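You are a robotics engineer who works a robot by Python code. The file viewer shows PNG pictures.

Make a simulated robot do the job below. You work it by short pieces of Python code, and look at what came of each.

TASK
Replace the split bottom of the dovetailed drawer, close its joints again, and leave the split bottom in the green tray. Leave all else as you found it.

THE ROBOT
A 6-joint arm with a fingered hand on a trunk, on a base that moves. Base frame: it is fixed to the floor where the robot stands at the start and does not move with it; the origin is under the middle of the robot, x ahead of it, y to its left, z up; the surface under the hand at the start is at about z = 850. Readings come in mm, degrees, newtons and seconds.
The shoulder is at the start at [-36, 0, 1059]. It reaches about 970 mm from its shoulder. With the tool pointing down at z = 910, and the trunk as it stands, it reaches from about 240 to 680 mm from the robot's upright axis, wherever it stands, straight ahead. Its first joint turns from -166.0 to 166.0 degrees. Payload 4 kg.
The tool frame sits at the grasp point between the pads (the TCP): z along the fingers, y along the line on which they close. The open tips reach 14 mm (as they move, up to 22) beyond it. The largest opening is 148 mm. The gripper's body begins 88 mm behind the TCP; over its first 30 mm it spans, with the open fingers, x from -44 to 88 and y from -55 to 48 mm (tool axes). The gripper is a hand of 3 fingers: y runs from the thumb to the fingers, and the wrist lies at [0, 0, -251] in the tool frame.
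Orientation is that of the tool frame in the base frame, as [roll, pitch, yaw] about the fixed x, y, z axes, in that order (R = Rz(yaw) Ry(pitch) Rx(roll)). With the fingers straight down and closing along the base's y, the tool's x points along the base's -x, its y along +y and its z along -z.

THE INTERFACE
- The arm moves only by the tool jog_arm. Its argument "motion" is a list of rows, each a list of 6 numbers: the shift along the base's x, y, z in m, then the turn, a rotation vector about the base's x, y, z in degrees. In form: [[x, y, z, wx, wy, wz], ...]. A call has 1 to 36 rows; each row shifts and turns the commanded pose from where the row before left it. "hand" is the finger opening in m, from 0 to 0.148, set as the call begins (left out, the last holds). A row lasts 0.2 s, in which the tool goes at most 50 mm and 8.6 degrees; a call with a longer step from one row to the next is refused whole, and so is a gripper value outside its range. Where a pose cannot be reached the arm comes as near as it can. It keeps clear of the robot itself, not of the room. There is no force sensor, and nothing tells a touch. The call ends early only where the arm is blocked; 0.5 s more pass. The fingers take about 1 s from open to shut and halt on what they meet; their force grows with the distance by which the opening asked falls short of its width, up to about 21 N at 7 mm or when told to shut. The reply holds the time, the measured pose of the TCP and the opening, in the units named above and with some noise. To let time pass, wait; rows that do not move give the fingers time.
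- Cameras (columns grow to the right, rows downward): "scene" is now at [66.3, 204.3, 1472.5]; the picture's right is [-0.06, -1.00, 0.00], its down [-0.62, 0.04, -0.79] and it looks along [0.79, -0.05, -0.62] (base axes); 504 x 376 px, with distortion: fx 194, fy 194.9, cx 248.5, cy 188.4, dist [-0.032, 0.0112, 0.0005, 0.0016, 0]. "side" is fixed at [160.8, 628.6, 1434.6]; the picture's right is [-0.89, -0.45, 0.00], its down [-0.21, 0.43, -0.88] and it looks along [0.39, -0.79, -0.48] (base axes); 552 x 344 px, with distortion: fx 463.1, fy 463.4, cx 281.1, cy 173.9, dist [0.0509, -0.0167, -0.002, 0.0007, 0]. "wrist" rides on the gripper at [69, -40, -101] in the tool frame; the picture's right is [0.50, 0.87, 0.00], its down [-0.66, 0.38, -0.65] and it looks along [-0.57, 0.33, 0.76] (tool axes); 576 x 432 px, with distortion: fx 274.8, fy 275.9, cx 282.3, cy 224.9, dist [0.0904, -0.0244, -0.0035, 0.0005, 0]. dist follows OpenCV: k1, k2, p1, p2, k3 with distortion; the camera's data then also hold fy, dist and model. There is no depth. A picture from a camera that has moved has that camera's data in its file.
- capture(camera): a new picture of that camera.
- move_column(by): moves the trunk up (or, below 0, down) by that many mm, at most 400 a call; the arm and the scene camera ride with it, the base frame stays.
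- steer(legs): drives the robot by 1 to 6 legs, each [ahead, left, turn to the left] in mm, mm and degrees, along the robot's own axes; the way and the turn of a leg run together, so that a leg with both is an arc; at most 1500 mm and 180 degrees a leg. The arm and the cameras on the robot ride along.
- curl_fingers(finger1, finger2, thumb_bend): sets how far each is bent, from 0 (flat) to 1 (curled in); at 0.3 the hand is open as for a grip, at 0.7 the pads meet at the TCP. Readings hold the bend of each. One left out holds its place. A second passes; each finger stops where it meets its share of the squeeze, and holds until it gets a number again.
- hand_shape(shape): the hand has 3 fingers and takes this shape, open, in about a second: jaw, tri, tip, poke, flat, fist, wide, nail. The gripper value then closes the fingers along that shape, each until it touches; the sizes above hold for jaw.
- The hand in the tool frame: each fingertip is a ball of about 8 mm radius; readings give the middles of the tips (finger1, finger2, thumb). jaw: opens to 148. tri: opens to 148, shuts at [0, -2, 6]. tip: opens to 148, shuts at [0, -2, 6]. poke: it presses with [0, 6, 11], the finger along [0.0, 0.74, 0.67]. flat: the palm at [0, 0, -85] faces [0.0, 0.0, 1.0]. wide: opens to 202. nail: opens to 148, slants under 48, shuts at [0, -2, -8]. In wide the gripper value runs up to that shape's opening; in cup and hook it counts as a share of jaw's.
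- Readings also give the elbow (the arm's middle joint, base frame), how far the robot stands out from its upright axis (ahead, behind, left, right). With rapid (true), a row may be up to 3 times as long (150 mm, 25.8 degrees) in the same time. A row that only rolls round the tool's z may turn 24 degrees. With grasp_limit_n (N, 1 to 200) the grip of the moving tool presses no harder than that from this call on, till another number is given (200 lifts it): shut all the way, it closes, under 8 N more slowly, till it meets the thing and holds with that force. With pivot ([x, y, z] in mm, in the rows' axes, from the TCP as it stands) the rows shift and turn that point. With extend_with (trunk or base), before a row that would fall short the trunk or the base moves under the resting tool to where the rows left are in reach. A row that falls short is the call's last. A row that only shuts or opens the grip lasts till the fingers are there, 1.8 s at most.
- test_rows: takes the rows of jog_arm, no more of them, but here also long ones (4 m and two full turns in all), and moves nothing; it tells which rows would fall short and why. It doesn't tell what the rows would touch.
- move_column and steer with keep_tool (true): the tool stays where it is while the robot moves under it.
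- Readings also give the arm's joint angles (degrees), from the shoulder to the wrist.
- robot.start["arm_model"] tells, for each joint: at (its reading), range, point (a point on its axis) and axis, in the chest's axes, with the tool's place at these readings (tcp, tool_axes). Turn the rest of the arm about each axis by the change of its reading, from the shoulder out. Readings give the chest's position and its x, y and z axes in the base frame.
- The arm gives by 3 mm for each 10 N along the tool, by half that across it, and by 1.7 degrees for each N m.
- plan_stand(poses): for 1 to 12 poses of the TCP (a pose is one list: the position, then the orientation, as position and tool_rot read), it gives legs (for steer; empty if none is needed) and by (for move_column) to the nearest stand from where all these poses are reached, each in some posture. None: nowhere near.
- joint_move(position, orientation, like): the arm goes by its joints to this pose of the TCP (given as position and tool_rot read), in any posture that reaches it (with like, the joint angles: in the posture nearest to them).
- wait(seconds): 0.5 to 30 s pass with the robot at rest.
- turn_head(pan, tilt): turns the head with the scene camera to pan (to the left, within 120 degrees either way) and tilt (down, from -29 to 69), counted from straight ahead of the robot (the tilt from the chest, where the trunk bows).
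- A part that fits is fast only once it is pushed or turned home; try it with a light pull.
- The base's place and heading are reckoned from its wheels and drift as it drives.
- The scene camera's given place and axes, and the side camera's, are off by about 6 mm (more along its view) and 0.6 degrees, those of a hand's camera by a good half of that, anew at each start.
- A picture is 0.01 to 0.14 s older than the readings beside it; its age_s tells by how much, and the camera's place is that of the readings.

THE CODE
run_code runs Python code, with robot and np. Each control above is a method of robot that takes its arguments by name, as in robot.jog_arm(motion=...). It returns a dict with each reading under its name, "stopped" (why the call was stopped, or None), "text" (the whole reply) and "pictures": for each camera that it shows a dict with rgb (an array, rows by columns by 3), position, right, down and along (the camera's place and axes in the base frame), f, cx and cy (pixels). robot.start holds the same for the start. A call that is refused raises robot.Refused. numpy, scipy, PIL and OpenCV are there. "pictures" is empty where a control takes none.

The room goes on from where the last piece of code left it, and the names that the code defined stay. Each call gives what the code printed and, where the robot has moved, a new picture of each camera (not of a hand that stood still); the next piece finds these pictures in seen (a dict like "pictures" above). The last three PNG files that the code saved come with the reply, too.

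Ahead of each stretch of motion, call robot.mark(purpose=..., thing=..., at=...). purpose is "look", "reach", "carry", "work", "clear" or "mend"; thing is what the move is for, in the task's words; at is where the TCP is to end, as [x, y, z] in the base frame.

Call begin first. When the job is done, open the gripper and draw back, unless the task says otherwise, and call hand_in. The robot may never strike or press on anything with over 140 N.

Request:
begin()

```text
The code runs in /workdir/runs/start0.
time_s: 0.0
position: [326.3, -232.0, 1082.2]
tool_rot: [179.9, 0.0, -179.9]
grip_width: 147.9
shape: jaw
bend: [0.3, 0.3, 0.3]
fingertips: [[70.6, 41.4, 6.2], [-70.8, 40.4, 5.7], [0.0, -81.2, 6.1]]
joint angles: [36.9, 0.6, 0.0, 102.3, 6.5, 69.1, -128.7]
elbow: [61.6, -26.3, 1418.7]
trunk travel left (down, up): [-211.0, 106.0]
robot x, y, heading: [-2.3, -1.6, 0.1]
stands out: [410.0, 306.0, 340.0, 323.0]
chest position: [-65.4, -0.4, 1063.7]
chest axes: [[0.9846, 0.0, -0.1749], [0.0, 1.0, 0.0], [0.1749, 0.0, 0.9846]]
head pan, tilt: [-3.6, 38.1]
at 0 s; pictures: scene, wrist, side
```

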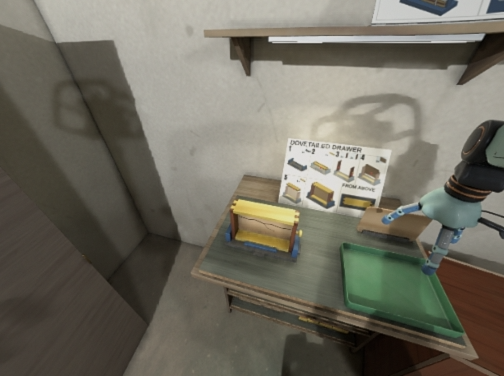

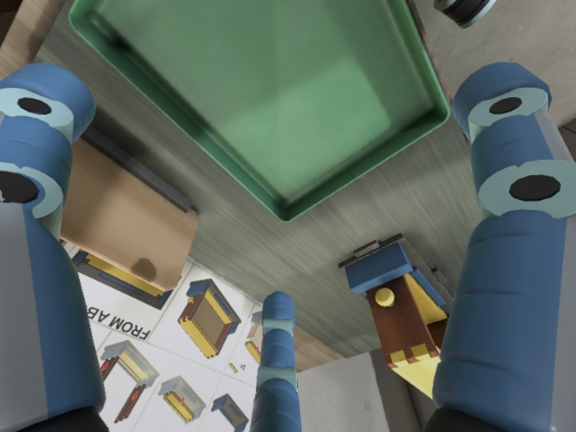

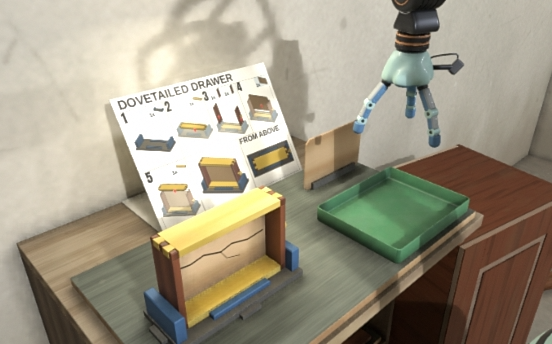

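```python
import numpy as np, cv2, json
from PIL import Image
S=robot.start
print(S.keys())
for k,v in S.items():
    if k!='pictures': print(k, v)
for c,p in S['pictures'].items():
    print(c,{k:(v if k!='rgb' else v.shape) for k,v in p.items()})
def zoom(p,box,s,name):
    im=p['rgb'] if isinstance(p,dict) else p
    x0,y0,x1,y1=box
    c=cv2.resize(np.ascontiguousarray(im[y0:y1,x0:x1]).astype(np.uint8),None,fx=s,fy=s,interpolation=cv2.INTER_CUBIC)
    Image.fromarray(c).save(name)
P=S['pictures']
zoom(P['side'],(100,50,320,250),5,'a.png')
zoom(P['side'],(130,170,320,344),6,'b.png')
zoom(P['scene'],(210,125,440,275),5,'c.png')
```

```text
dict_keys(['stopped', 'text', 'time_s', 'position', 'tool_rot', 'grip_width', 'shape', 'bend', 'fingertips', 'joint angles', 'elbow', 'trunk travel left (down, up)', 'robot x, y, heading', 'stands out', 'chest position', 'chest axes', 'head pan, tilt', 'pictures', 'arm_model'])
stopped None
text time_s: 0.0
position: [326.3, -232.0, 1082.2]
tool_rot: [179.9, 0.0, -179.9]
grip_width: 147.9
shape: jaw
bend: [0.3, 0.3, 0.3]
fingertips: [[70.6, 41.4, 6.2], [-70.8, 40.4, 5.7], [0.0, -81.2, 6.1]]
joint angles: [36.9, 0.6, 0.0, 102.3, 6.5, 69.1, -128.7]
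elbow: [61.6, -26.3, 1418.7]
trunk travel left (down, up): [-211.0, 106.0]
robot x, y, heading: [-2.3, -1.6, 0.1]
stands out: [410.0, 306.0, 340.0, 323.0]
chest position: [-65.4, -0.4, 1063.7]
chest axes: [[0.9846, 0.0, -0.1749], [0.0, 1.0, 0.0], [0.1749, 0.0, 0.9846]]
head pan, tilt: [-3.6, 38.1]
time_s 0.0
position [326.3, -232.0, 1082.2]
tool_rot [179.9, 0.0, -179.9]
grip_width 147.9
shape jaw
bend [0.3, 0.3, 0.3]
fingertips [[70.6, 41.4, 6.2], [-70.8, 40.4, 5.7], [0.0, -81.2, 6.1]]
joint angles [36.9, 0.6, 0.0, 102.3, 6.5, 69.1, -128.7]
elbow [61.6, -26.3, 1418.7]
trunk travel left (down, up) [-211.0, 106.0]
robot x, y, heading [-2.3, -1.6, 0.1]
stands out [410.0, 306.0, 340.0, 323.0]
chest position [-65.4, -0.4, 1063.7]
chest axes [[0.9846, 0.0, -0.1749], [0.0, 1.0, 0.0], [0.1749, 0.0, 0.9846]]
head pan, tilt [-3.6, 38.1]
arm_model {'at': [36.86, 0.57, 0.0, 102.34, 6.45, 69.11, -128.75], 'range': [[-164.0, 164.0], [-84.0, 118.0], [0.0, 0.0], [2.0, 147.0], [-164.0, 164.0], [-115.0, 115.0], [-172.0, 172.0]], 'point': [[30.0, 0.0, -167.5], [30.0, 0.0, 0.0], [30.9, -0.7, 112.3], [63.4, -25.0, 374.0], [156.5, -94.8, 386.3], [339.7, -232.2, 333.8], [352.0, -232.2, 264.9]], 'axis': [[0.0, 0.0, -1.0], [0.5998, 0.8001, 0.0], [0.0, 0.0, 0.0], [0.5998, 0.8001, 0.0], [0.7799, -0.5847, -0.2235], [0.6161, 0.78, 0.1096], [0.1751, 0.0, -0.9846]], 'slides': [False, False, False, False, False, False, False], 'tcp': [383.6, -232.2, 87.0], 'tool_axes': [[-0.9846, -0.0001, -0.1751], [-0.0001, 1.0, 0.0], [0.1751, 0.0, -0.9846]]}
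scene {'position': array([  66.3,  204.3, 1472.5]), 'right': array([-0.0628, -0.998 ,  0.    ]), 'down': array([-0.6152,  0.0387, -0.7874]), 'along': array([ 0.7858, -0.0495, -0.6164]), 'f': 194.0, 'cx': 248.5, 'cy': 188.4, 'fy': 194.9, 'dist': array([-0.032 ,  0.0112,  0.0005,  0.0016,  0.    ]), 'model': 'radial', 'age_s': 0.028, 'rgb': (376, 504, 3)}
wrist {'position': array([ 257.7, -272.9, 1183. ]), 'right': array([-5.005e-01,  8.658e-01,  5.000e-04]), 'down': array([0.655 , 0.3782, 0.6542]), 'along': array([ 0.5662,  0.3277, -0.7564]), 'f': 274.8, 'cx': 282.3, 'cy': 224.9, 'fy': 275.9, 'dist': array([ 0.0904, -0.0244, -0.0035,  0.0005,  0.    ]), 'model': 'radial', 'age_s': 0.02, 'rgb': (432, 576, 3)}
side {'position': array([ 160.8,  628.6, 1434.6]), 'right': array([-0.8941, -0.4479,  0.    ]), 'down': array([-0.2144,  0.428 , -0.878 ]), 'along': array([ 0.3932, -0.785 , -0.4787]), 'f': 463.1, 'cx': 281.1, 'cy': 173.9, 'fy': 463.4, 'dist': array([ 0.0509, -0.0167, -0.002 ,  0.0007,  0.    ]), 'model': 'radial', 'age_s': 0.047, 'rgb': (344, 552, 3)}
at 0 s; pictures: a.png, b.png, c.png
```

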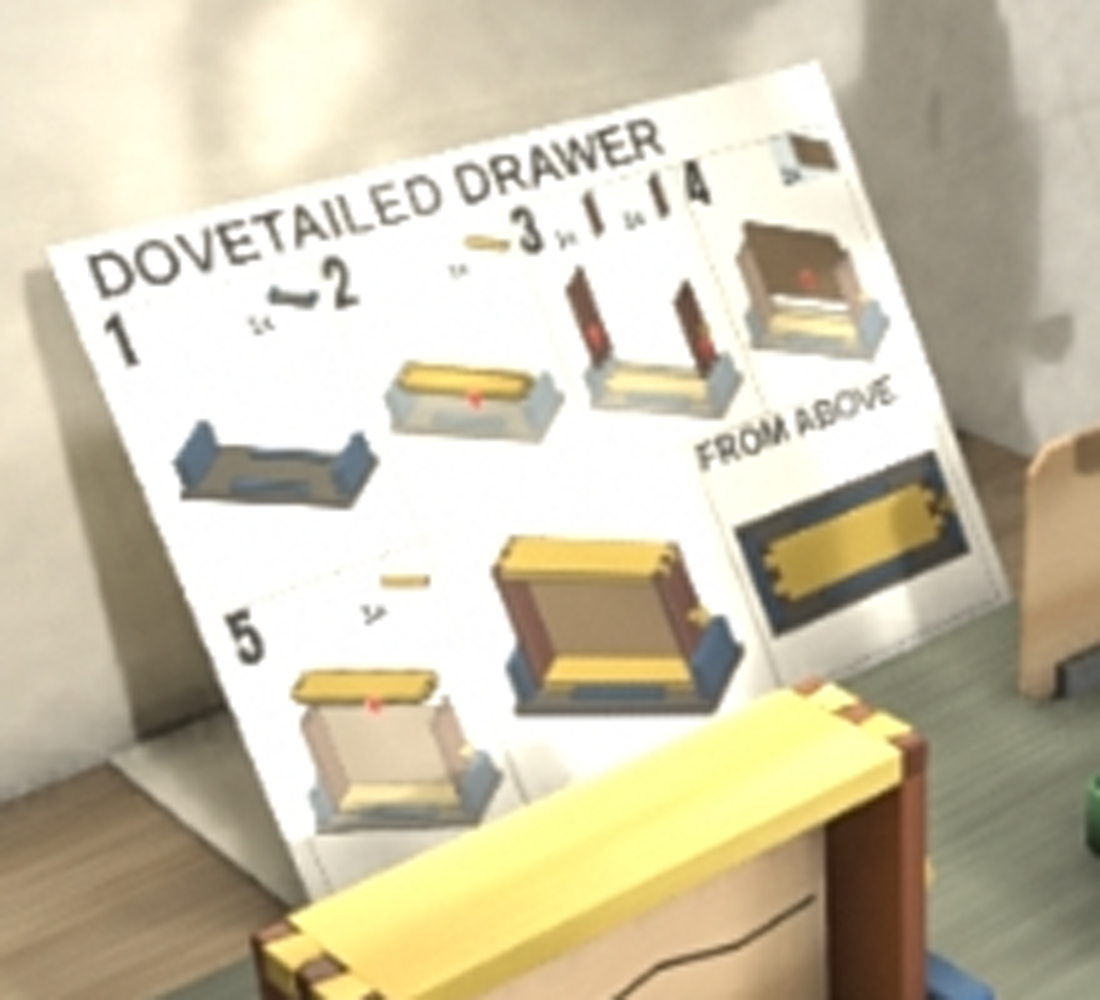

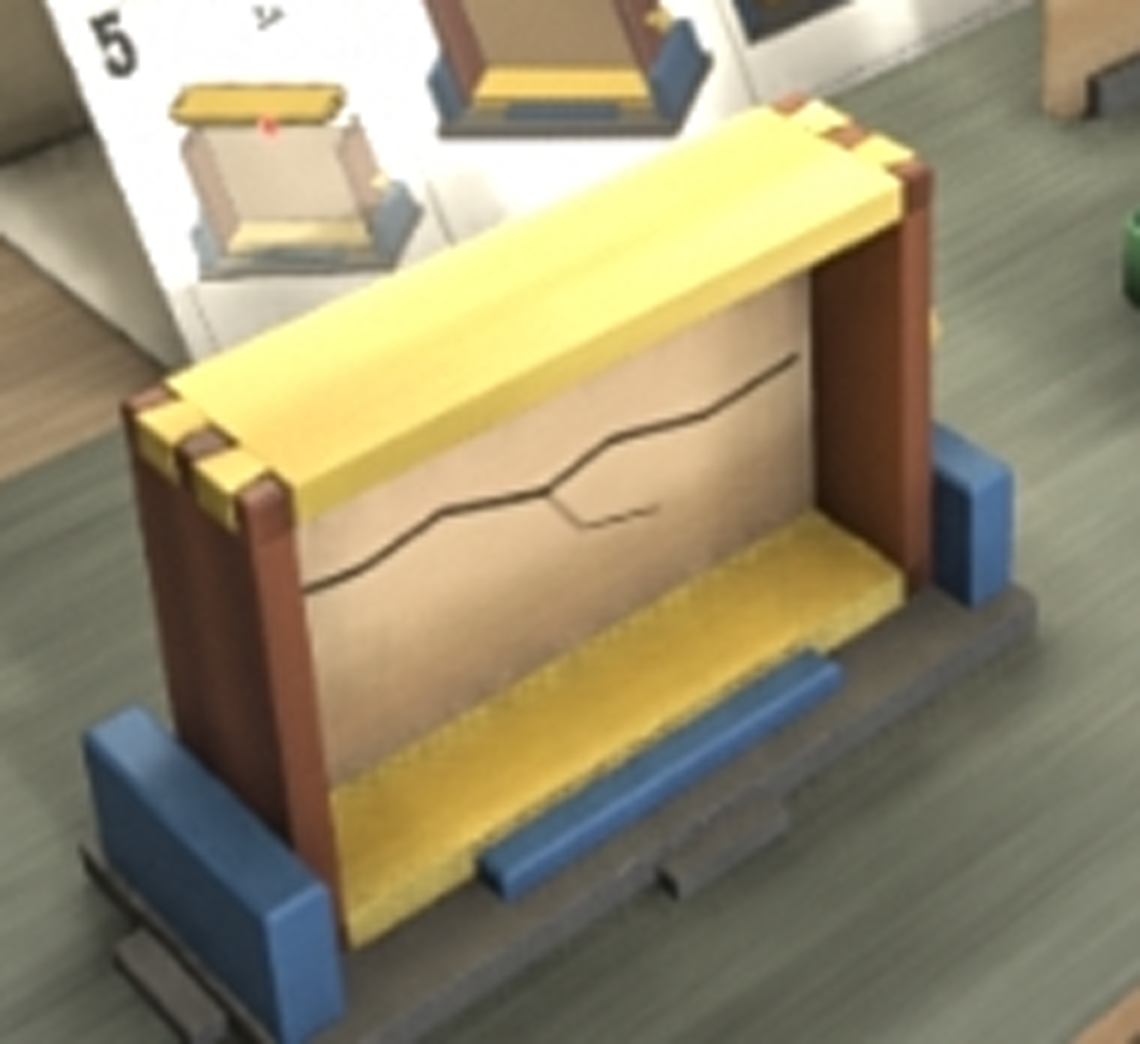

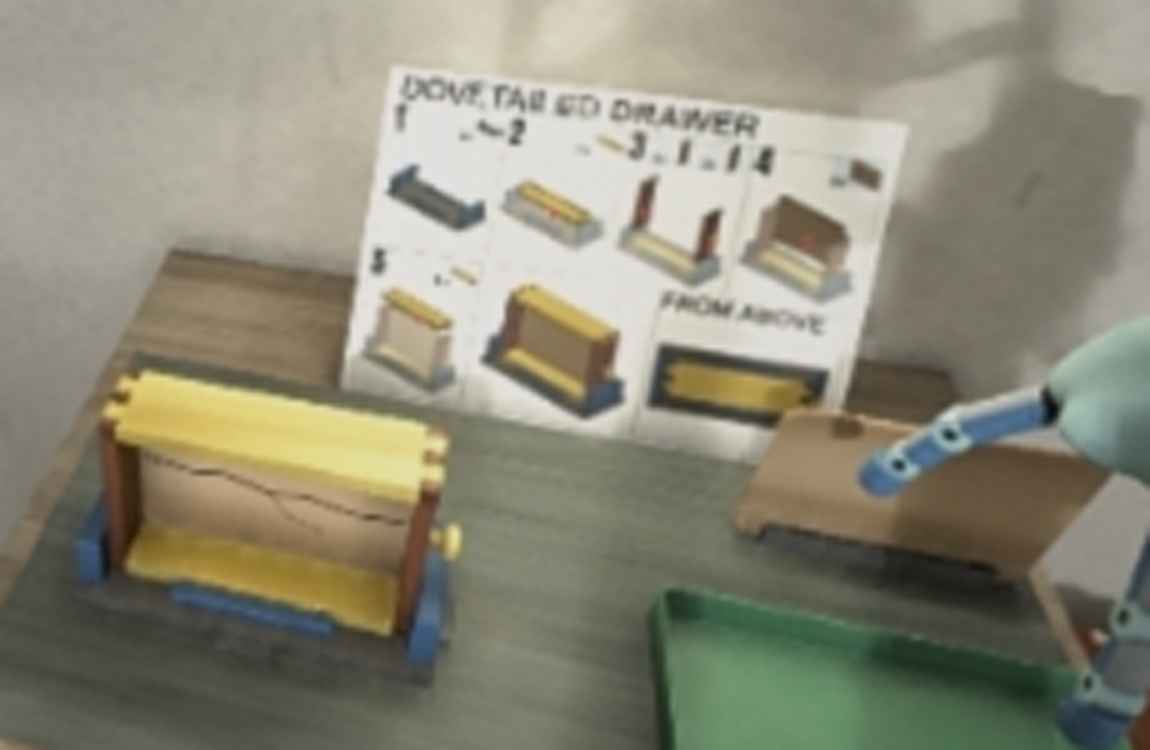

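```python
def cap(c,n=1):
    ims=[];
    for i in range(n):
        r=robot.capture(camera=c)
        p=r['pictures'][c]
        ims.append(p['rgb'].astype(np.float32))
    p=dict(p); p['rgb']=np.clip(np.mean(ims,0)+.5,0,255).astype(np.uint8)
    p['tcp']=r.get('position'); p['rot']=r.get('tool_rot')
    return p
A={c:cap(c,8) for c in ['scene','side','wrist']}
for c,p in A.items(): print(c,p['position'],p['along'],p['tcp'])
zoom(A['side'],(290,100,490,270),6,'a.png')
zoom(A['wrist'],(0,100,288,432),3.5,'b.png')
zoom(A['wrist'],(300,200,480,432),5,'c.png')
```

```text
scene [  66.3  204.3 1472.5] [ 0.7858 -0.0495 -0.6164] None
side [ 160.8  628.6 1434.6] [ 0.3932 -0.785  -0.4787] None
wrist [ 257.7 -272.9 1183. ] [ 0.5662  0.3277 -0.7564] None
at 0 s; pictures: a.png, b.png, c.png
```

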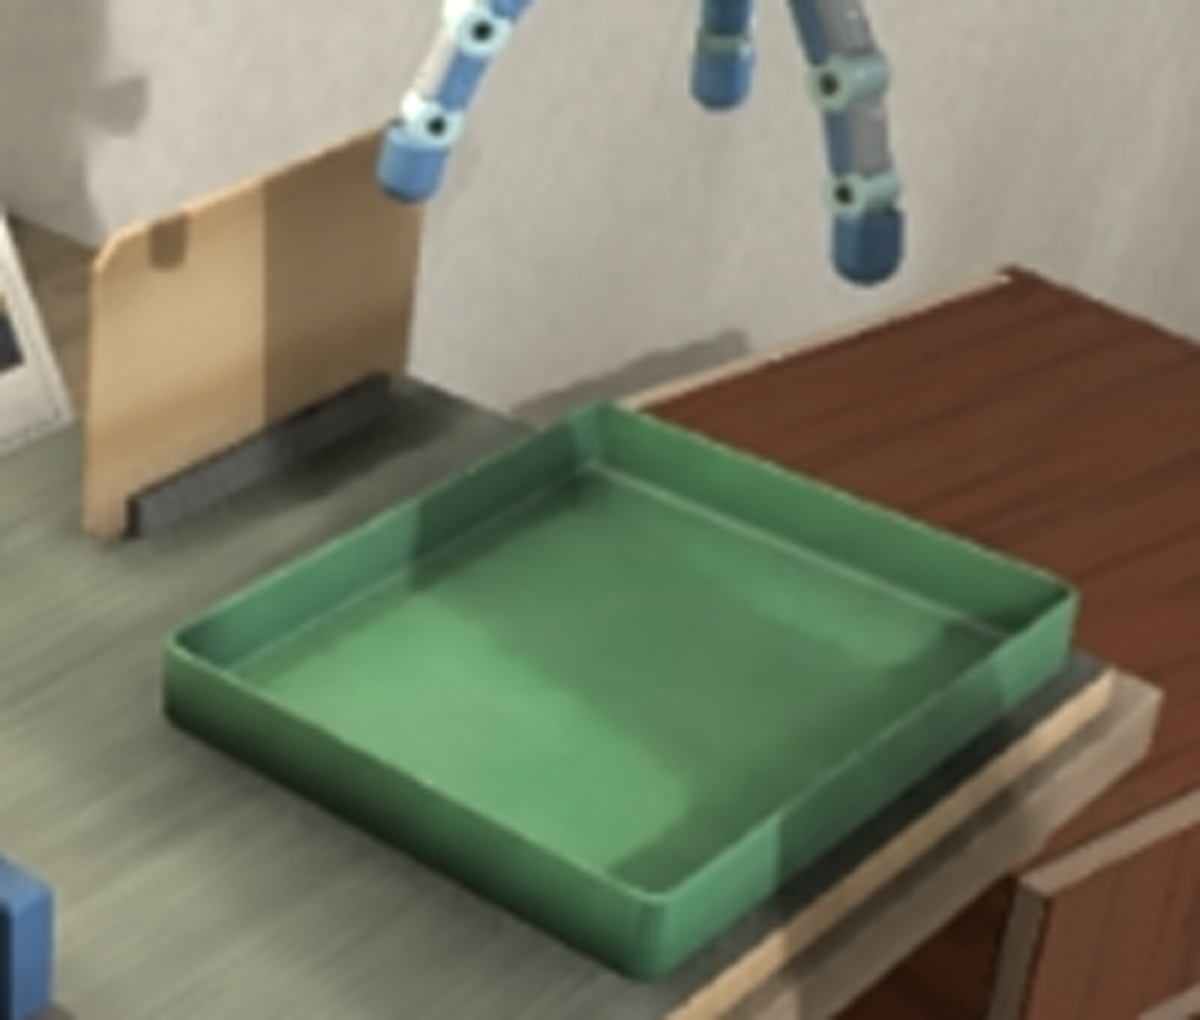

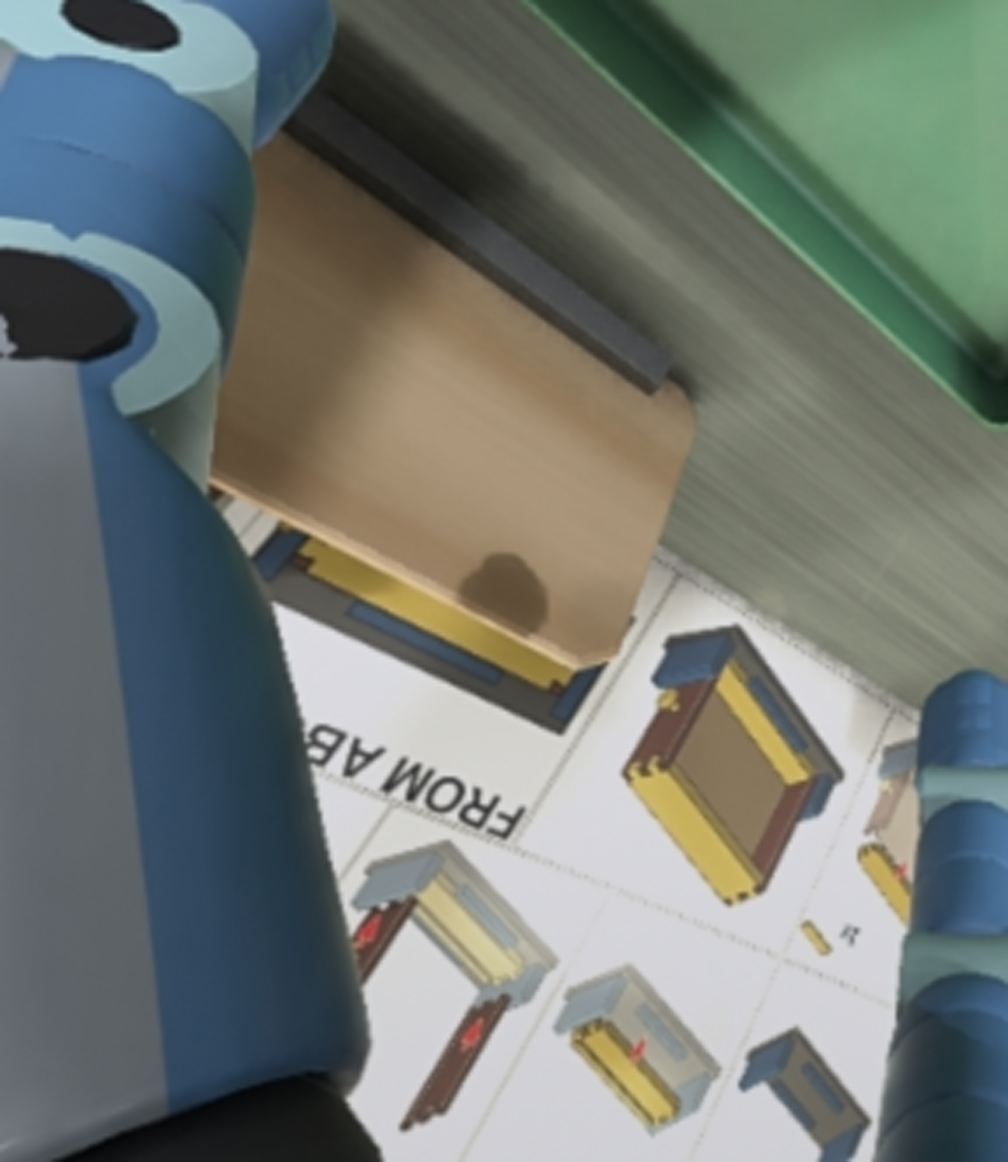

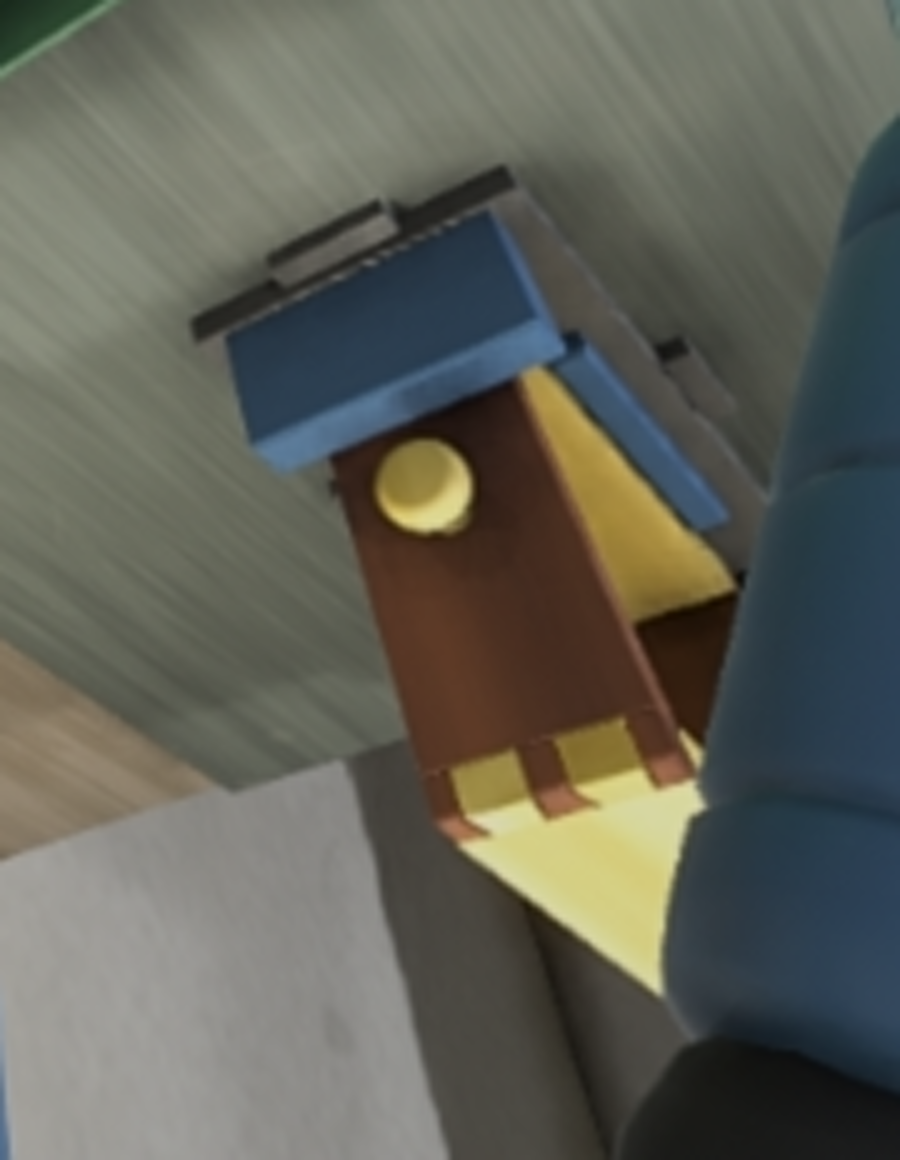

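```python
from scipy.spatial.transform import Rotation as Rot
from scipy.optimize import least_squares
def KD(p):
    return np.array([[p['f'],0,p['cx']],[0,p['fy'],p['cy']],[0,0,1.]]),np.array(p['dist'],float)
def Rc(p):
    M=np.array([p['right'],p['down'],p['along']],float)
    u,s,vt=np.linalg.svd(M); return u@vt
def ray(p,uv):
    K,D=KD(p)
    n=cv2.undistortPointsIter(np.array([[uv]],float),K,D,None,None,(cv2.TERM_CRITERIA_COUNT|cv2.TERM_CRITERIA_EPS,50,1e-9))[0,0]
    d=Rc(p).T@np.array([n[0],n[1],1.]); return np.array(p['position'],float),d/np.linalg.norm(d)
def proj(p,X):
    K,D=KD(p); X=np.atleast_2d(np.array(X,float))
    Y=(X-np.array(p['position']))@Rc(p).T
    return cv2.projectPoints(Y,np.zeros(3),np.zeros(3),K,D)[0][:,0]
def tri(*obs):
    Am=np.zeros((3,3));b=np.zeros(3);rs=[]
    for p,uv in obs:
        o,d=ray(p,uv);M=np.eye(3)-np.outer(d,d);Am+=M;b+=M@o;rs.append((o,M))
    X=np.linalg.solve(Am,b)
    return X.round(1),[round(float(np.linalg.norm(M@(X-o))),1) for o,M in rs]
def onz(p,uv,z):
    o,d=ray(p,uv); return (o+d*(z-o[2])/d[2]).round(1)
def gz(p,box,s,name,step=10,pts=None,lines=None,gamma=1.0):
    im=p['rgb']; x0,y0,x1,y1=box
    c=cv2.resize(np.ascontiguousarray(im[y0:y1,x0:x1]),None,fx=s,fy=s,interpolation=cv2.INTER_CUBIC)
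    if gamma!=1: c=(255*(c/255.)**gamma).astype(np.uint8)
    f=lambda u,v:(int(round((u-x0+.5)*s-.5)),int(round((v-y0+.5)*s-.5)))
    if step:
        for u in range((x0//step+1)*step,x1,step):
            a=f(u,y0)[0]; cv2.line(c,(a,0),(a,10),(255,0,255),1); cv2.putText(c,str(u),(a-12,22),0,.4,(255,0,255),1)
            for v in range((y0//step+1)*step,y1,step):
                cv2.circle(c,f(u,v),1,(255,0,255),-1)
        for v in range((y0//step+1)*step,y1,step):
            a=f(x0,v)[1]; cv2.line(c,(0,a),(10,a),(255,0,255),1); cv2.putText(c,str(v),(12,a+4),0,.4,(255,0,255),1)
    if pts is not None:
        for u,v in proj(p,pts): cv2.drawMarker(c,f(u,v),(255,0,0),cv2.MARKER_CROSS,10,1)
    if lines is not None:
        for a,b in lines:
            q=proj(p,np.linspace(a,b,12))
            for i in range(11): cv2.line(c,f(*q[i]),f(*q[i+1]),(0,255,255),1,cv2.LINE_AA)
    Image.fromarray(c).save(name)
gz(A['scene'],(218,190,312,270),12,'a.png')
gz(A['side'],(135,178,310,344),7,'b.png')
gz(A['scene'],(335,195,480,350),7,'c.png')
```

```text
at 0 s; pictures: a.png, b.png, c.png
```

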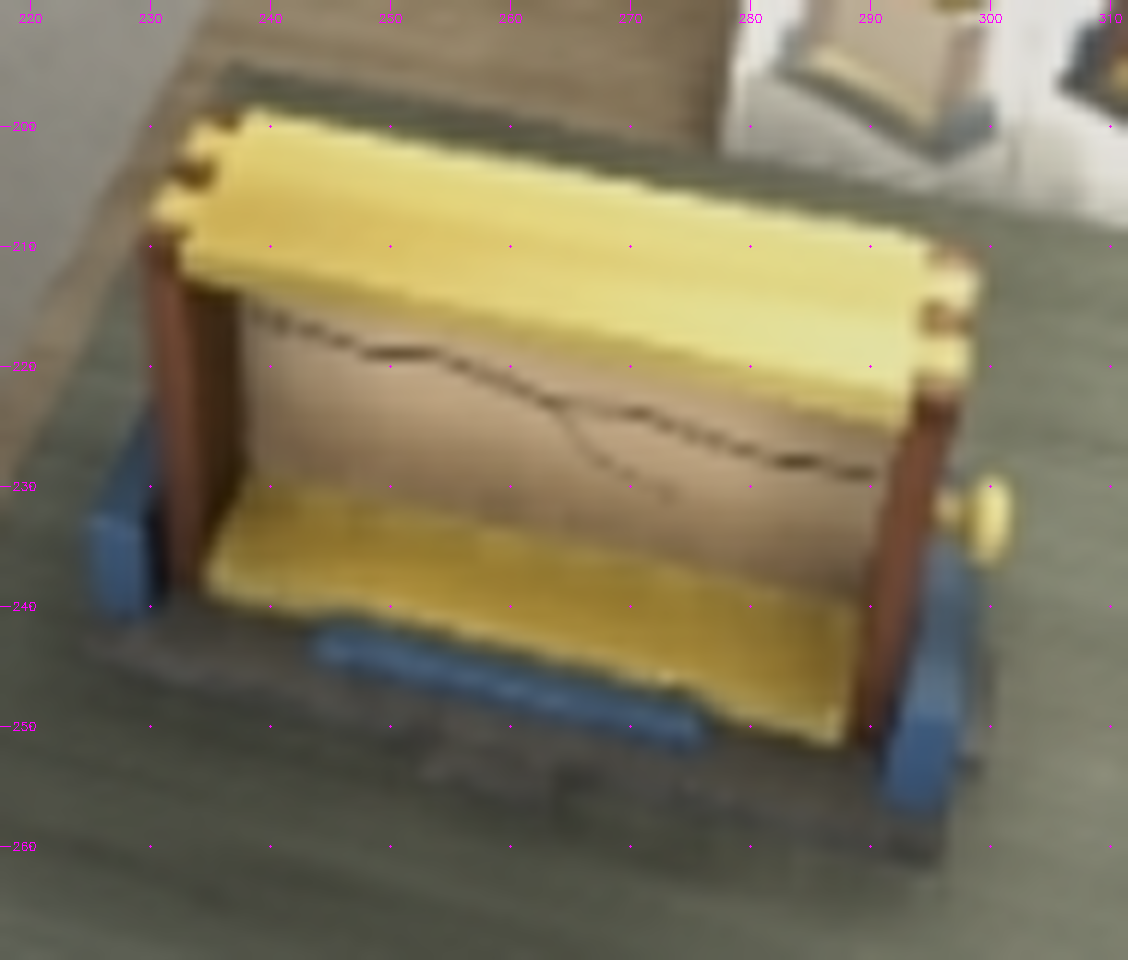

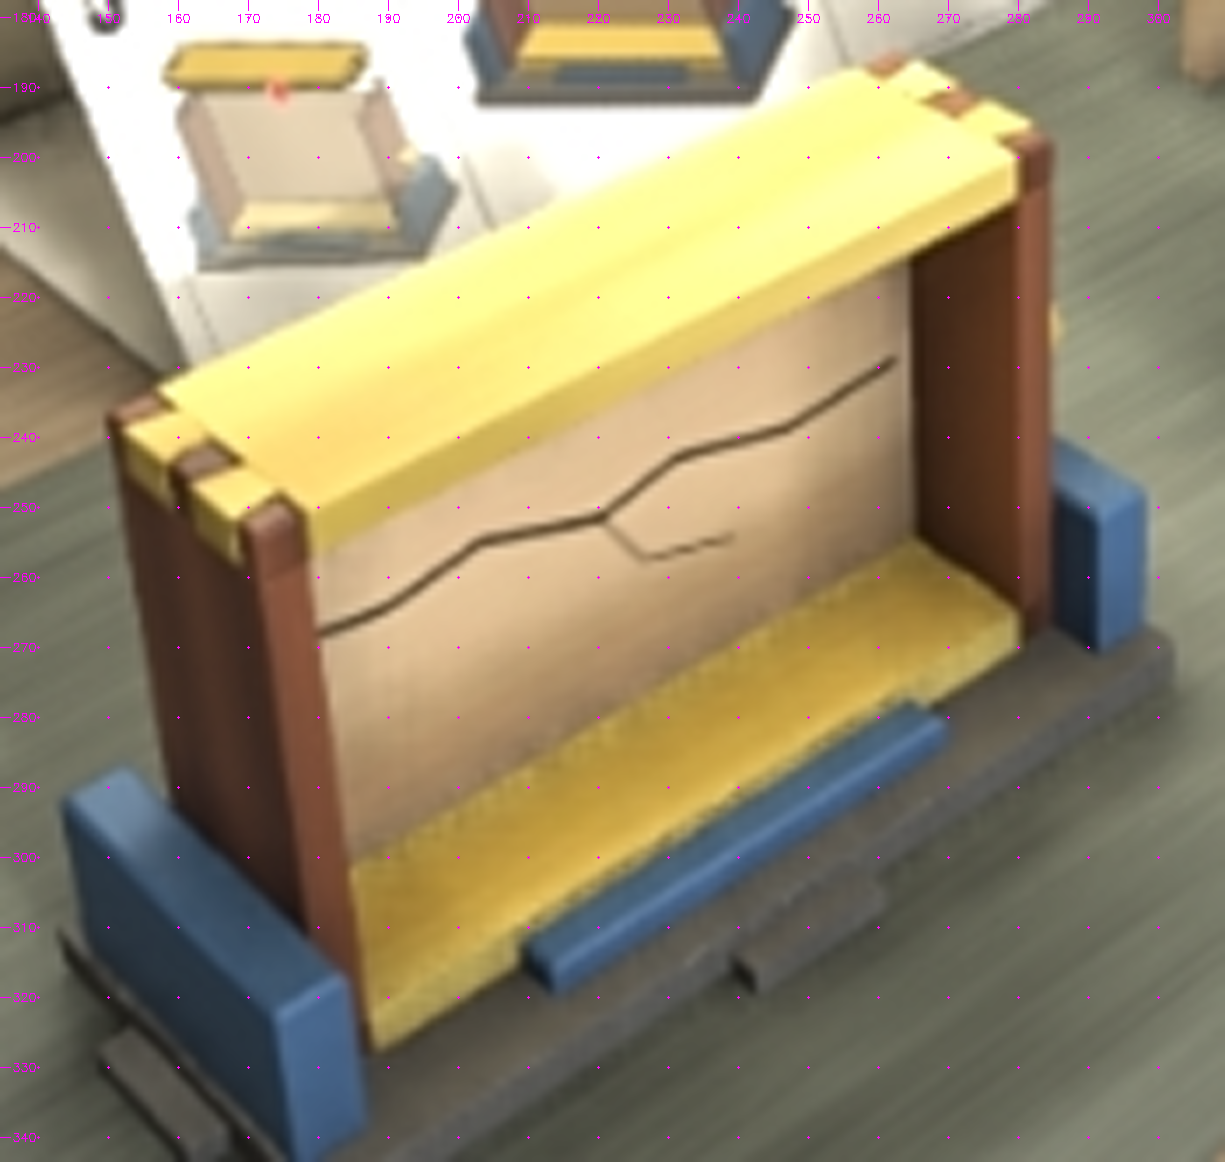

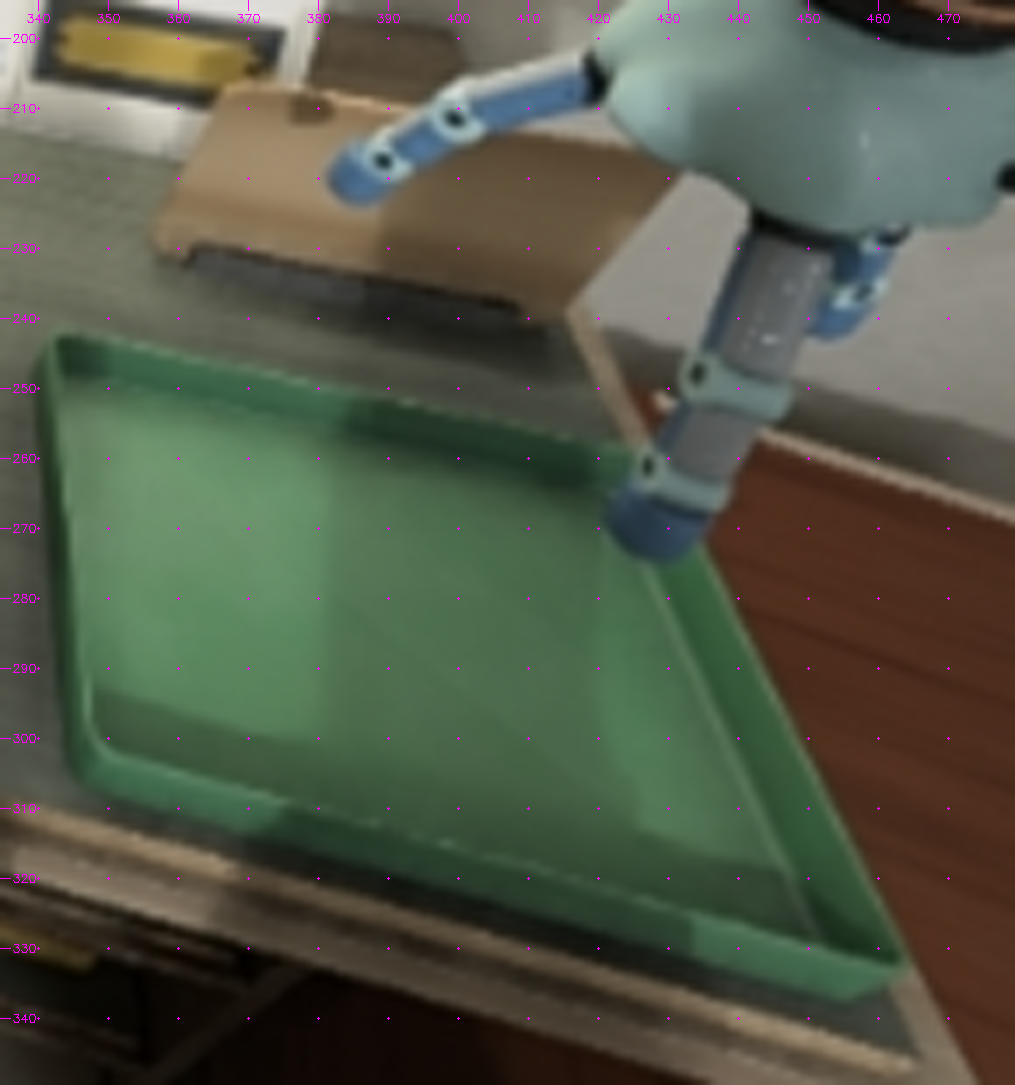

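```python
sc,sd,wr=A['scene'],A['side'],A['wrist']
def Z(x0,y0,s): return lambda a,b:(x0+(a+.5)/s-.5,y0+(b+.5)/s-.5)
a=Z(218,190,12); b=Z(135,178,7); c=Z(335,195,7); w=Z(300,200,5); s2=Z(290,100,6); w2=Z(0,100,3.5)
print('top near-left shoulder',tri((sc,a(182,238)),(sd,b(306,512))))
print('top near-right shoulder',tri((sc,a(915,385)),(sd,b(1018,160))))
print('top far-left shoulder',tri((sc,a(245,108)),(sd,b(158,388))))
print('top far-right shoulder',tri((sc,a(930,240)),(sd,b(866,70)),(wr,w(462,843))))
print('mid pin L',tri((sc,a(193,172)),(sd,b(203,462))))
print('mid pin R',tri((sc,a(945,315)),(sd,b(950,102)),(wr,w(565,805))))
print('crack fork',tri((sc,a(557,405)),(sd,b(603,517))))
print('crack end',tri((sc,a(875,473)),(sd,b(895,360))))
print('low near-left',tri((sc,a(205,597)),(sd,b(373,1050))))
print('low near-right',tri((sc,a(840,745)),(sd,b(1018,642))))
print('blue R top near outer',tri((sc,a(958,722)),(sd,b(1145,490)),(wr,w(540,318))))
print('base near right',tri((sc,a(940,862)),(sd,b(1173,680)),(wr,w(503,165))))
print('knob',tri((sc,a(990,520)),(wr,w(424,486))))
print('tray far-left',tri((sc,c(57,338)),(sd,s2(170,642)),(wr,(286,220))))
print('tray near-left',tri((sc,c(95,752)),(sd,s2(657,897)),(wr,(448,119))))
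print('tray near-right',tri((sc,c(905,965)),(sd,s2(1076,593))))
print('tray far-right',tri((sd,s2(601,403)),(wr,(69,18))))
print('new top-left',tri((sc,c(228,84)),(sd,s2(115,233)),(wr,w2(580,670))))
print('new bottom-left',tri((sc,c(152,240)),(sd,s2(84,528)),(wr,w2(696,415))))
print('stand left top',tri((sc,c(195,247)),(sd,s2(130,497)),(wr,w2(652,393))))
print('stand right top',tri((sc,c(520,305)),(sd,s2(380,373))))
print('knot',tri((sc,c(311,110)),(sd,s2(168,242)),(wr,w2(505,592))))
```

```text
top near-left shoulder (array([ 524.1,  227.2, 1028.1]), [1.0, 1.0])
top near-right shoulder (array([ 458.5,   41.3, 1027.2]), [2.2, 2.2])
top far-left shoulder (array([ 576.2,  208.9, 1029.3]), [0.4, 0.4])
top far-right shoulder (array([ 505.7,   27.6, 1032.7]), [1.9, 1.9, 0.7])
mid pin L (array([ 551.9,  224.1, 1028.1]), [0.0, 0.0])
mid pin R (array([ 478.3,   32. , 1033. ]), [2.9, 2.4, 1.6])
crack fork (array([528.9, 120.1, 949.4]), [0.4, 0.4])
crack end (array([497.7,  31.7, 948.9]), [0.5, 0.5])
low near-left (array([523.1, 227.6, 877.4]), [1.1, 1.1])
low near-right (array([456.6,  42.1, 878.8]), [0.4, 0.4])
blue R top near outer (array([427.9,  23.6, 925.9]), [2.6, 1.9, 3.1])
base near right (array([418.7,  24.1, 870.6]), [4.6, 3.1, 3.1])
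knob (array([467.9,   8.1, 961.1]), [1.4, 1.4])
tray far-left (array([ 461.5, -151.5,  901.8]), [2.3, 2.2, 2.8])
tray near-left (array([270.6, -80.5, 905.1]), [1.1, 2.9, 2.9])
tray near-right (array([ 185.6, -342.2,  894.7]), [1.9, 1.9])
tray far-right (array([ 373.8, -407.2,  895.5]), [3.8, 3.8])
new top-left (array([ 536.6, -253.6, 1001.7]), [5.9, 3.9, 2.9])
new bottom-left (array([ 539.9, -251.2,  876. ]), [2.1, 1.4, 2.4])
stand left top (array([ 529. , -269.4,  883.3]), [0.3, 0.6, 0.7])
stand right top (array([ 479.7, -427.9,  879.3]), [1.5, 1.5])
knot (array([ 524. , -285.2,  992. ]), [1.9, 1.9, 0.9])
at 0 s; pictures: none, as the robot has not moved
```

```python
th=np.radians(-19.4); N=np.array([np.cos(th),np.sin(th),0]); L=np.array([-np.sin(th),np.cos(th),0]); U=np.array([0,0,1.])
def T(X): X=np.array(X,float); return np.array([X@N,X@L,X[...,2]]).T.round(1)
def B(n,l,z): return n*N+l*L+z*U
def onn(p,uv,n):
    o,d=ray(p,uv); return o+d*(n-o@N)/(d@N)
print('table far-left',T(tri((sc,(244.5,175)),(sd,(17,245)))[0]),tri((sc,(244.5,175)),(sd,(17,245)))[1])
print('mat far-left',T(tri((sc,(236.5,195)),(sd,(72,276)))[0]))
print('mat near right',T(tri((sc,c(915,1052)),(sd,s2(1112,668)))[0]))
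print('sheet top-left',T(tri((sc,(288,138.5)),(sd,(110,99.5)))[0]))
print('sheet top-right',T(tri((sc,(391,150.5)),(sd,(263.5,62.5)))[0]))
print('floor/wall',T(onz(sc,(150,234),0)),T(onz(sc,(195,245),0)))
for nn in (800,850,900):
    print(nn,'bracket foot',T(onn(sc,(249,76),nn)),'bracket top',T(onn(sc,(251,38),nn)),'shelf back',T(onn(sc,(222,37),nn)))
gz(sc,(190,0,504,100),3.6,'a.png',step=20)
gz(sc,(180,130,504,376),3.6,'b.png',step=20)
```

```text
table far-left [896.9 494.4 832.6] [0.0, 0.0]
mat far-left [669.1 465.7 871.8]
mat near right [ 276.  -277.   860.7]
sheet top-left [ 835.2  268.  1112.5]
sheet top-right [ 833.6 -149.7 1112.5]
floor/wall [ 871.1 1442.1    0. ] [880.2 967.1   0. ]
800 bracket foot [ 800.   441.  1357.6] bracket top [ 800.   434.3 1473.5] shelf back [ 800.   541.2 1476.7]
850 bracket foot [ 850.   455.1 1350.4] bracket top [ 850.   448.  1473.5] shelf back [ 850.   561.5 1477. ]
900 bracket foot [ 900.   469.1 1343.3] bracket top [ 900.   461.6 1473.6] shelf back [ 900.   581.7 1477.2]
at 0 s; pictures: a.png, b.png
```

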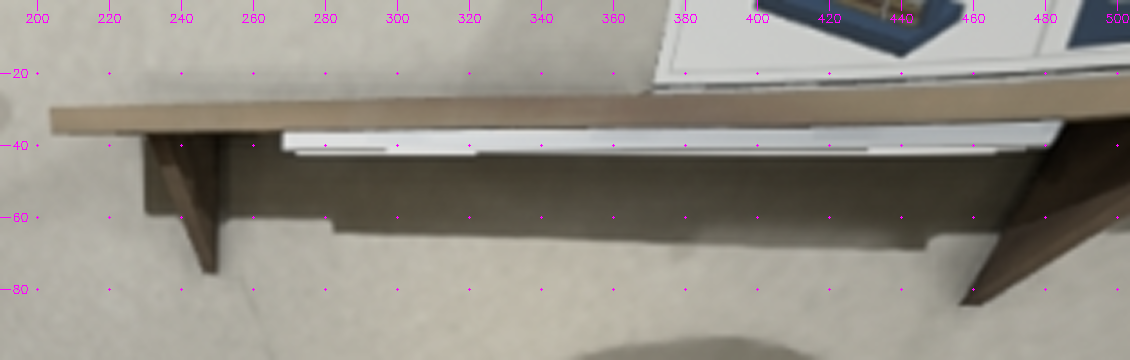

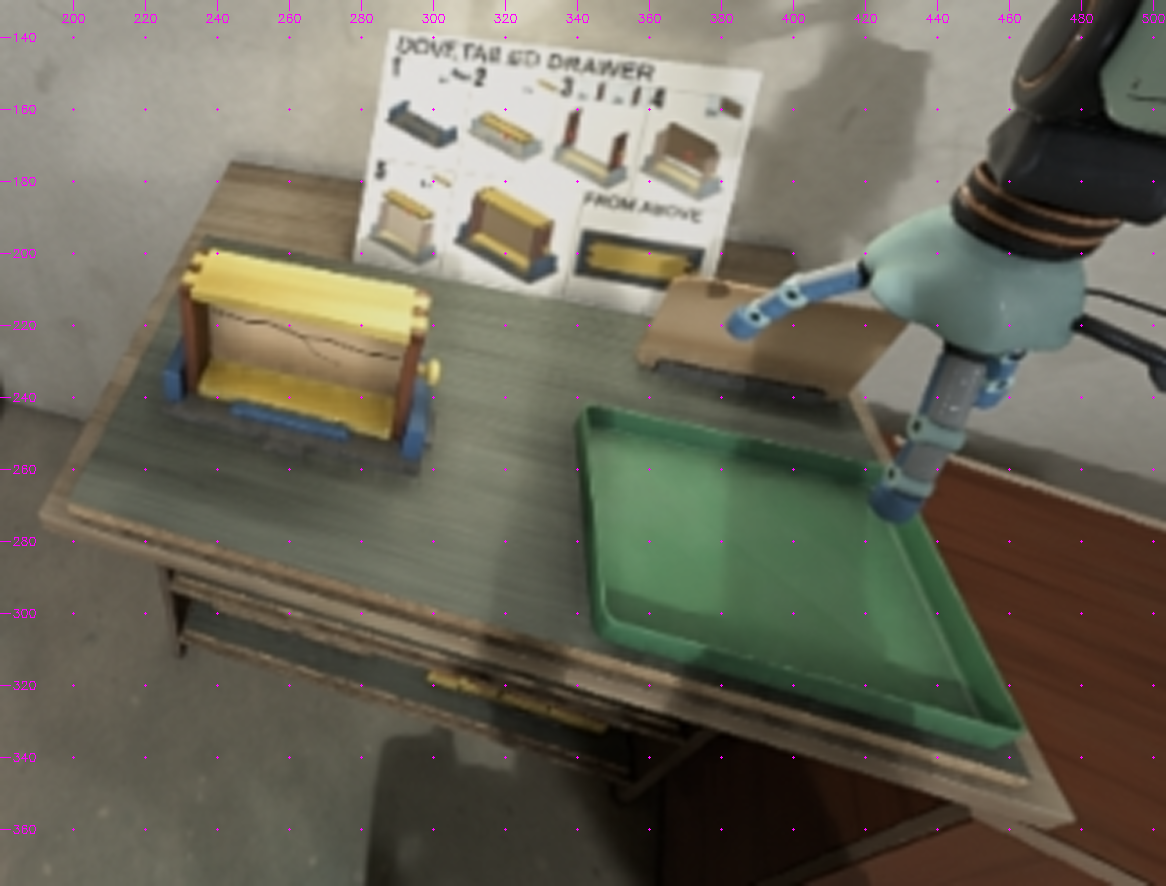

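```python
R0=np.diag([-1.,1,-1])
def Rz(d): return Rot.from_euler('z',d,degrees=True).as_matrix()
def Rtool(psi): return Rz(psi-90)@R0     # psi: heading of tool y
def rpy2R(r): return Rot.from_euler('xyz',r,degrees=True).as_matrix()
def R2rpy(R): return Rot.from_matrix(R).as_euler('xyz',degrees=True)
cmd={'p':np.array(S['position'],float),'R':Rtool(90)}
Rs=rpy2R(S['tool_rot'])
Cw=Rs.T@(np.array(wr['position'])-np.array(S['position'])); Rw=Rc(wr)@Rs
print(Cw,Rw)
def wcam(p,R):
    q=dict(wr); M=Rw@R.T; q.update(position=p+R@Cw,right=M[0],down=M[1],along=M[2]); return q
from scipy.interpolate import CubicSpline,PchipInterpolator
from scipy.spatial.transform import Slerp
def mkrows(wps,v=40,wv=7.5,ease=True,start=None,smooth=0):
    # wps: list of (p,R); polyline, corners rounded by `smooth` mm
    st=start or (cmd['p'],cmd['R'])
    ps=[np.array(st[0],float)]+[np.array(w[0],float) for w in wps]; Rs_=[st[1]]+[w[1] for w in wps]
    seg=[max(np.linalg.norm(ps[i+1]-ps[i])/v,np.degrees(Rot.from_matrix(Rs_[i+1]@Rs_[i].T).magnitude())/wv,1e-6) for i in range(len(wps))]
    s=np.r_[0,np.cumsum(seg)]; tot=s[-1]
    sl=Slerp(s,Rot.from_matrix(np.array(Rs_)))
    def pos(t):
        f=lambda x:np.array([np.interp(x,s,[q[k] for q in ps]) for k in range(3)])
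        h=min(smooth/v,t,tot-t)
        if h<=1e-6: return f(t)
        return np.mean([f(x) for x in np.linspace(t-h,t+h,21)],0)
    if ease and tot>2.0:
        n=int(np.ceil(tot+1.4)); wts=np.ones(n); wts[0]=wts[-1]=.4; wts[1]=wts[-2]=.85 if n>3 else 1
    else:
        n=max(1,int(np.ceil(tot-1e-9))); wts=np.ones(n)
    ts=np.r_[0,np.cumsum(wts)]/wts.sum()*tot; ts[-1]=tot
    rows=[]
    for i in range(n):
        dp=(pos(ts[i+1])-pos(ts[i]))/1000
        dr=(sl(ts[i+1])*sl(ts[i]).inv()).as_rotvec(degrees=True)
        rows.append([float(x) for x in np.r_[dp,dr]])
    return rows
last=S; LOG=[]
def show(r):
    p=np.array(r['position']); R=rpy2R(r['tool_rot'])
    print('t',r['time_s'],'stopped',r['stopped'],'| pos',p,'nlz',T(p),'cmd',T(cmd['p']),'| rot err(nlz)',T(Rot.from_matrix(R@cmd['R'].T).as_rotvec(degrees=True)),'| grip',r['grip_width'])
    print('  tips',r['fingertips'],'bend',r['bend'],'joints',r['joint angles'],'base',r['robot x, y, heading'],'chest',r['chest position'])
def jog(rows,**kw):
    global last
    r=robot.jog_arm(motion=rows,**kw)
    for x in rows:
        cmd['p']=cmd['p']+np.array(x[:3])*1000; cmd['R']=Rot.from_rotvec(x[3:],degrees=True).as_matrix()@cmd['R']
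    last=r; LOG.append(r); show(r)
    if r['stopped']: print(r['text'])
    return r
def go(wps,v=40,wv=7.5,smooth=0,ease=True,hold=0,**kw):
    return jog(mkrows(wps,v,wv,ease,smooth=smooth)+[[0.]*6]*hold,**kw)
RA=Rtool(-19.4)
def longrows(wps):
    p,R=cmd['p'],cmd['R'];rows=[]
    for q,Q in wps:
        rows.append([float(x) for x in np.r_[(q-p)/1000,Rot.from_matrix(Q@R.T).as_rotvec(degrees=True)]]);p,R=q,Q
    return rows
wps=[(B(385,270,1130),Rtool(30)),(B(457,290,1026),RA),(B(457,290,1080),RA),(B(345,200,1080),RA),(B(345,200,880),RA),(B(345,200,1080),RA),(B(468,290,1010),RA),(B(468,290,1190),RA),(B(400,-120,1100),RA),(B(595,-160,1050),RA),(B(595,-160,990),RA),(B(595,-160,1040),RA),(B(468,290,1190),RA)]
print(robot.test_rows(motion=longrows(wps))['text'])
box=[B(n,l,z) for n in (417,473) for l in (180,400) for z in (878,1030)]
for p,psi in [(B(385,270,1130),30),(B(400,290,1130),20),(B(420,300,1130),10),(B(457,290,1110),-19.4)]:
    print(T(p),psi,proj(wcam(p,Rtool(psi)),box).round(0).tolist())
```

```text
[  68.67127945  -40.60421697 -100.87102133] [[ 0.49893173  0.8666407   0.00100928]
 [-0.65564425  0.37822052 -0.65351347]
 [-0.5667431   0.32539688  0.75691421]]
every row is in reach
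fingertips at the last pose, as now bent (base frame): [[601.0, 171.0, 1184.0], [554.0, 37.0, 1184.0], [461.0, 145.0, 1184.0]]
[ 385.  270. 1130.] 30 [[217.0, 117.0], [186.0, 184.0], [401.0, 79.0], [467.0, 135.0], [231.0, 158.0], [210.0, 232.0], [396.0, 128.0], [450.0, 197.0]]
[ 400.  290. 1130.] 20 [[207.0, 123.0], [171.0, 190.0], [386.0, 47.0], [450.0, 90.0], [228.0, 161.0], [206.0, 235.0], [391.0, 100.0], [447.0, 163.0]]
[ 420.  300. 1130.] 10 [[201.0, 126.0], [163.0, 194.0], [370.0, 9.0], [429.0, 32.0], [229.0, 161.0], [207.0, 235.0], [386.0, 66.0], [445.0, 117.0]]
[ 457.  290. 1110.] -19.4 [[213.0, 145.0], [179.0, 224.0], [310.0, -94.0], [339.0, -161.0], [253.0, 166.0], [239.0, 247.0], [366.0, -42.0], [440.0, -56.0]]
at 0 s; pictures: scene, wrist, side
```

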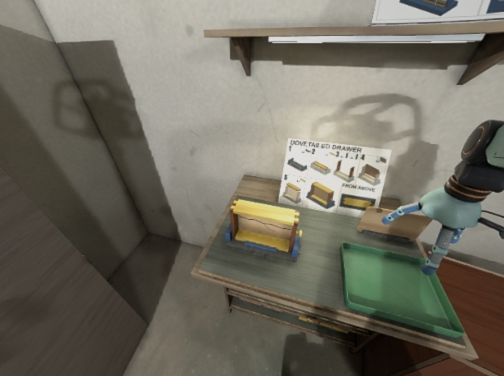

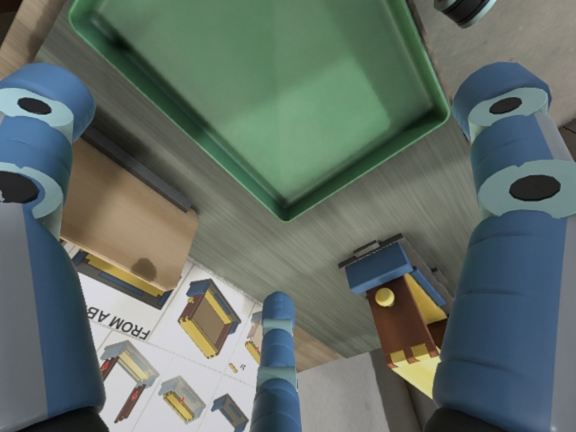

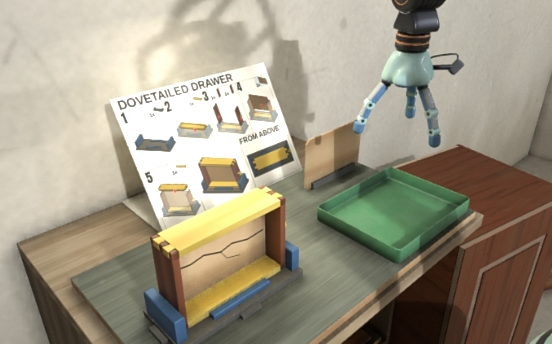

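```python
robot.mark(purpose='reach',thing='top side of the dovetailed drawer',at=B(457,290,1028).tolist())
r=go([(B(385,290,1130),Rtool(25))],v=42)
def snap(r=None,cams=('scene','side','wrist'),n=6):
    D={c:cap(c,n) for c in cams}
    r=r or last
    D['tcp']=np.array(r['position'],float); D['R']=rpy2R(r['tool_rot']); D['tips']=np.array(r['fingertips']); D['cmd']=(cmd['p'].copy(),cmd['R'].copy())
    return D
V1=snap()
print(V1['wrist']['position'],V1['scene']['position'],V1['scene']['along'])
gz(V1['wrist'],(130,30,500,280),3.4,'a.png',step=20)
```

```text
t 2.9 stopped None | pos [ 461.   143.7 1129.9] nlz [ 387.1  288.7 1129.9] cmd [ 385.  290. 1130.] | rot err(nlz) [-0.1  0.   0.1] | grip 147.9
  tips [[70.6, 41.4, 6.2], [-70.8, 40.4, 5.7], [0.0, -81.2, 6.1]] bend [0.3, 0.3, 0.3] joints [-18.5, 11.6, 0.0, 77.3, -3.3, 81.7, -6.3] base [-2.3, -1.6, 0.1] chest [-65.4, -0.6, 1063.7]
[ 395.4  190.  1229.5] [  66.2  204.  1472.6] [ 0.7859 -0.0494 -0.6164]
at 3 s; pictures: scene, wrist, side, a.png
```

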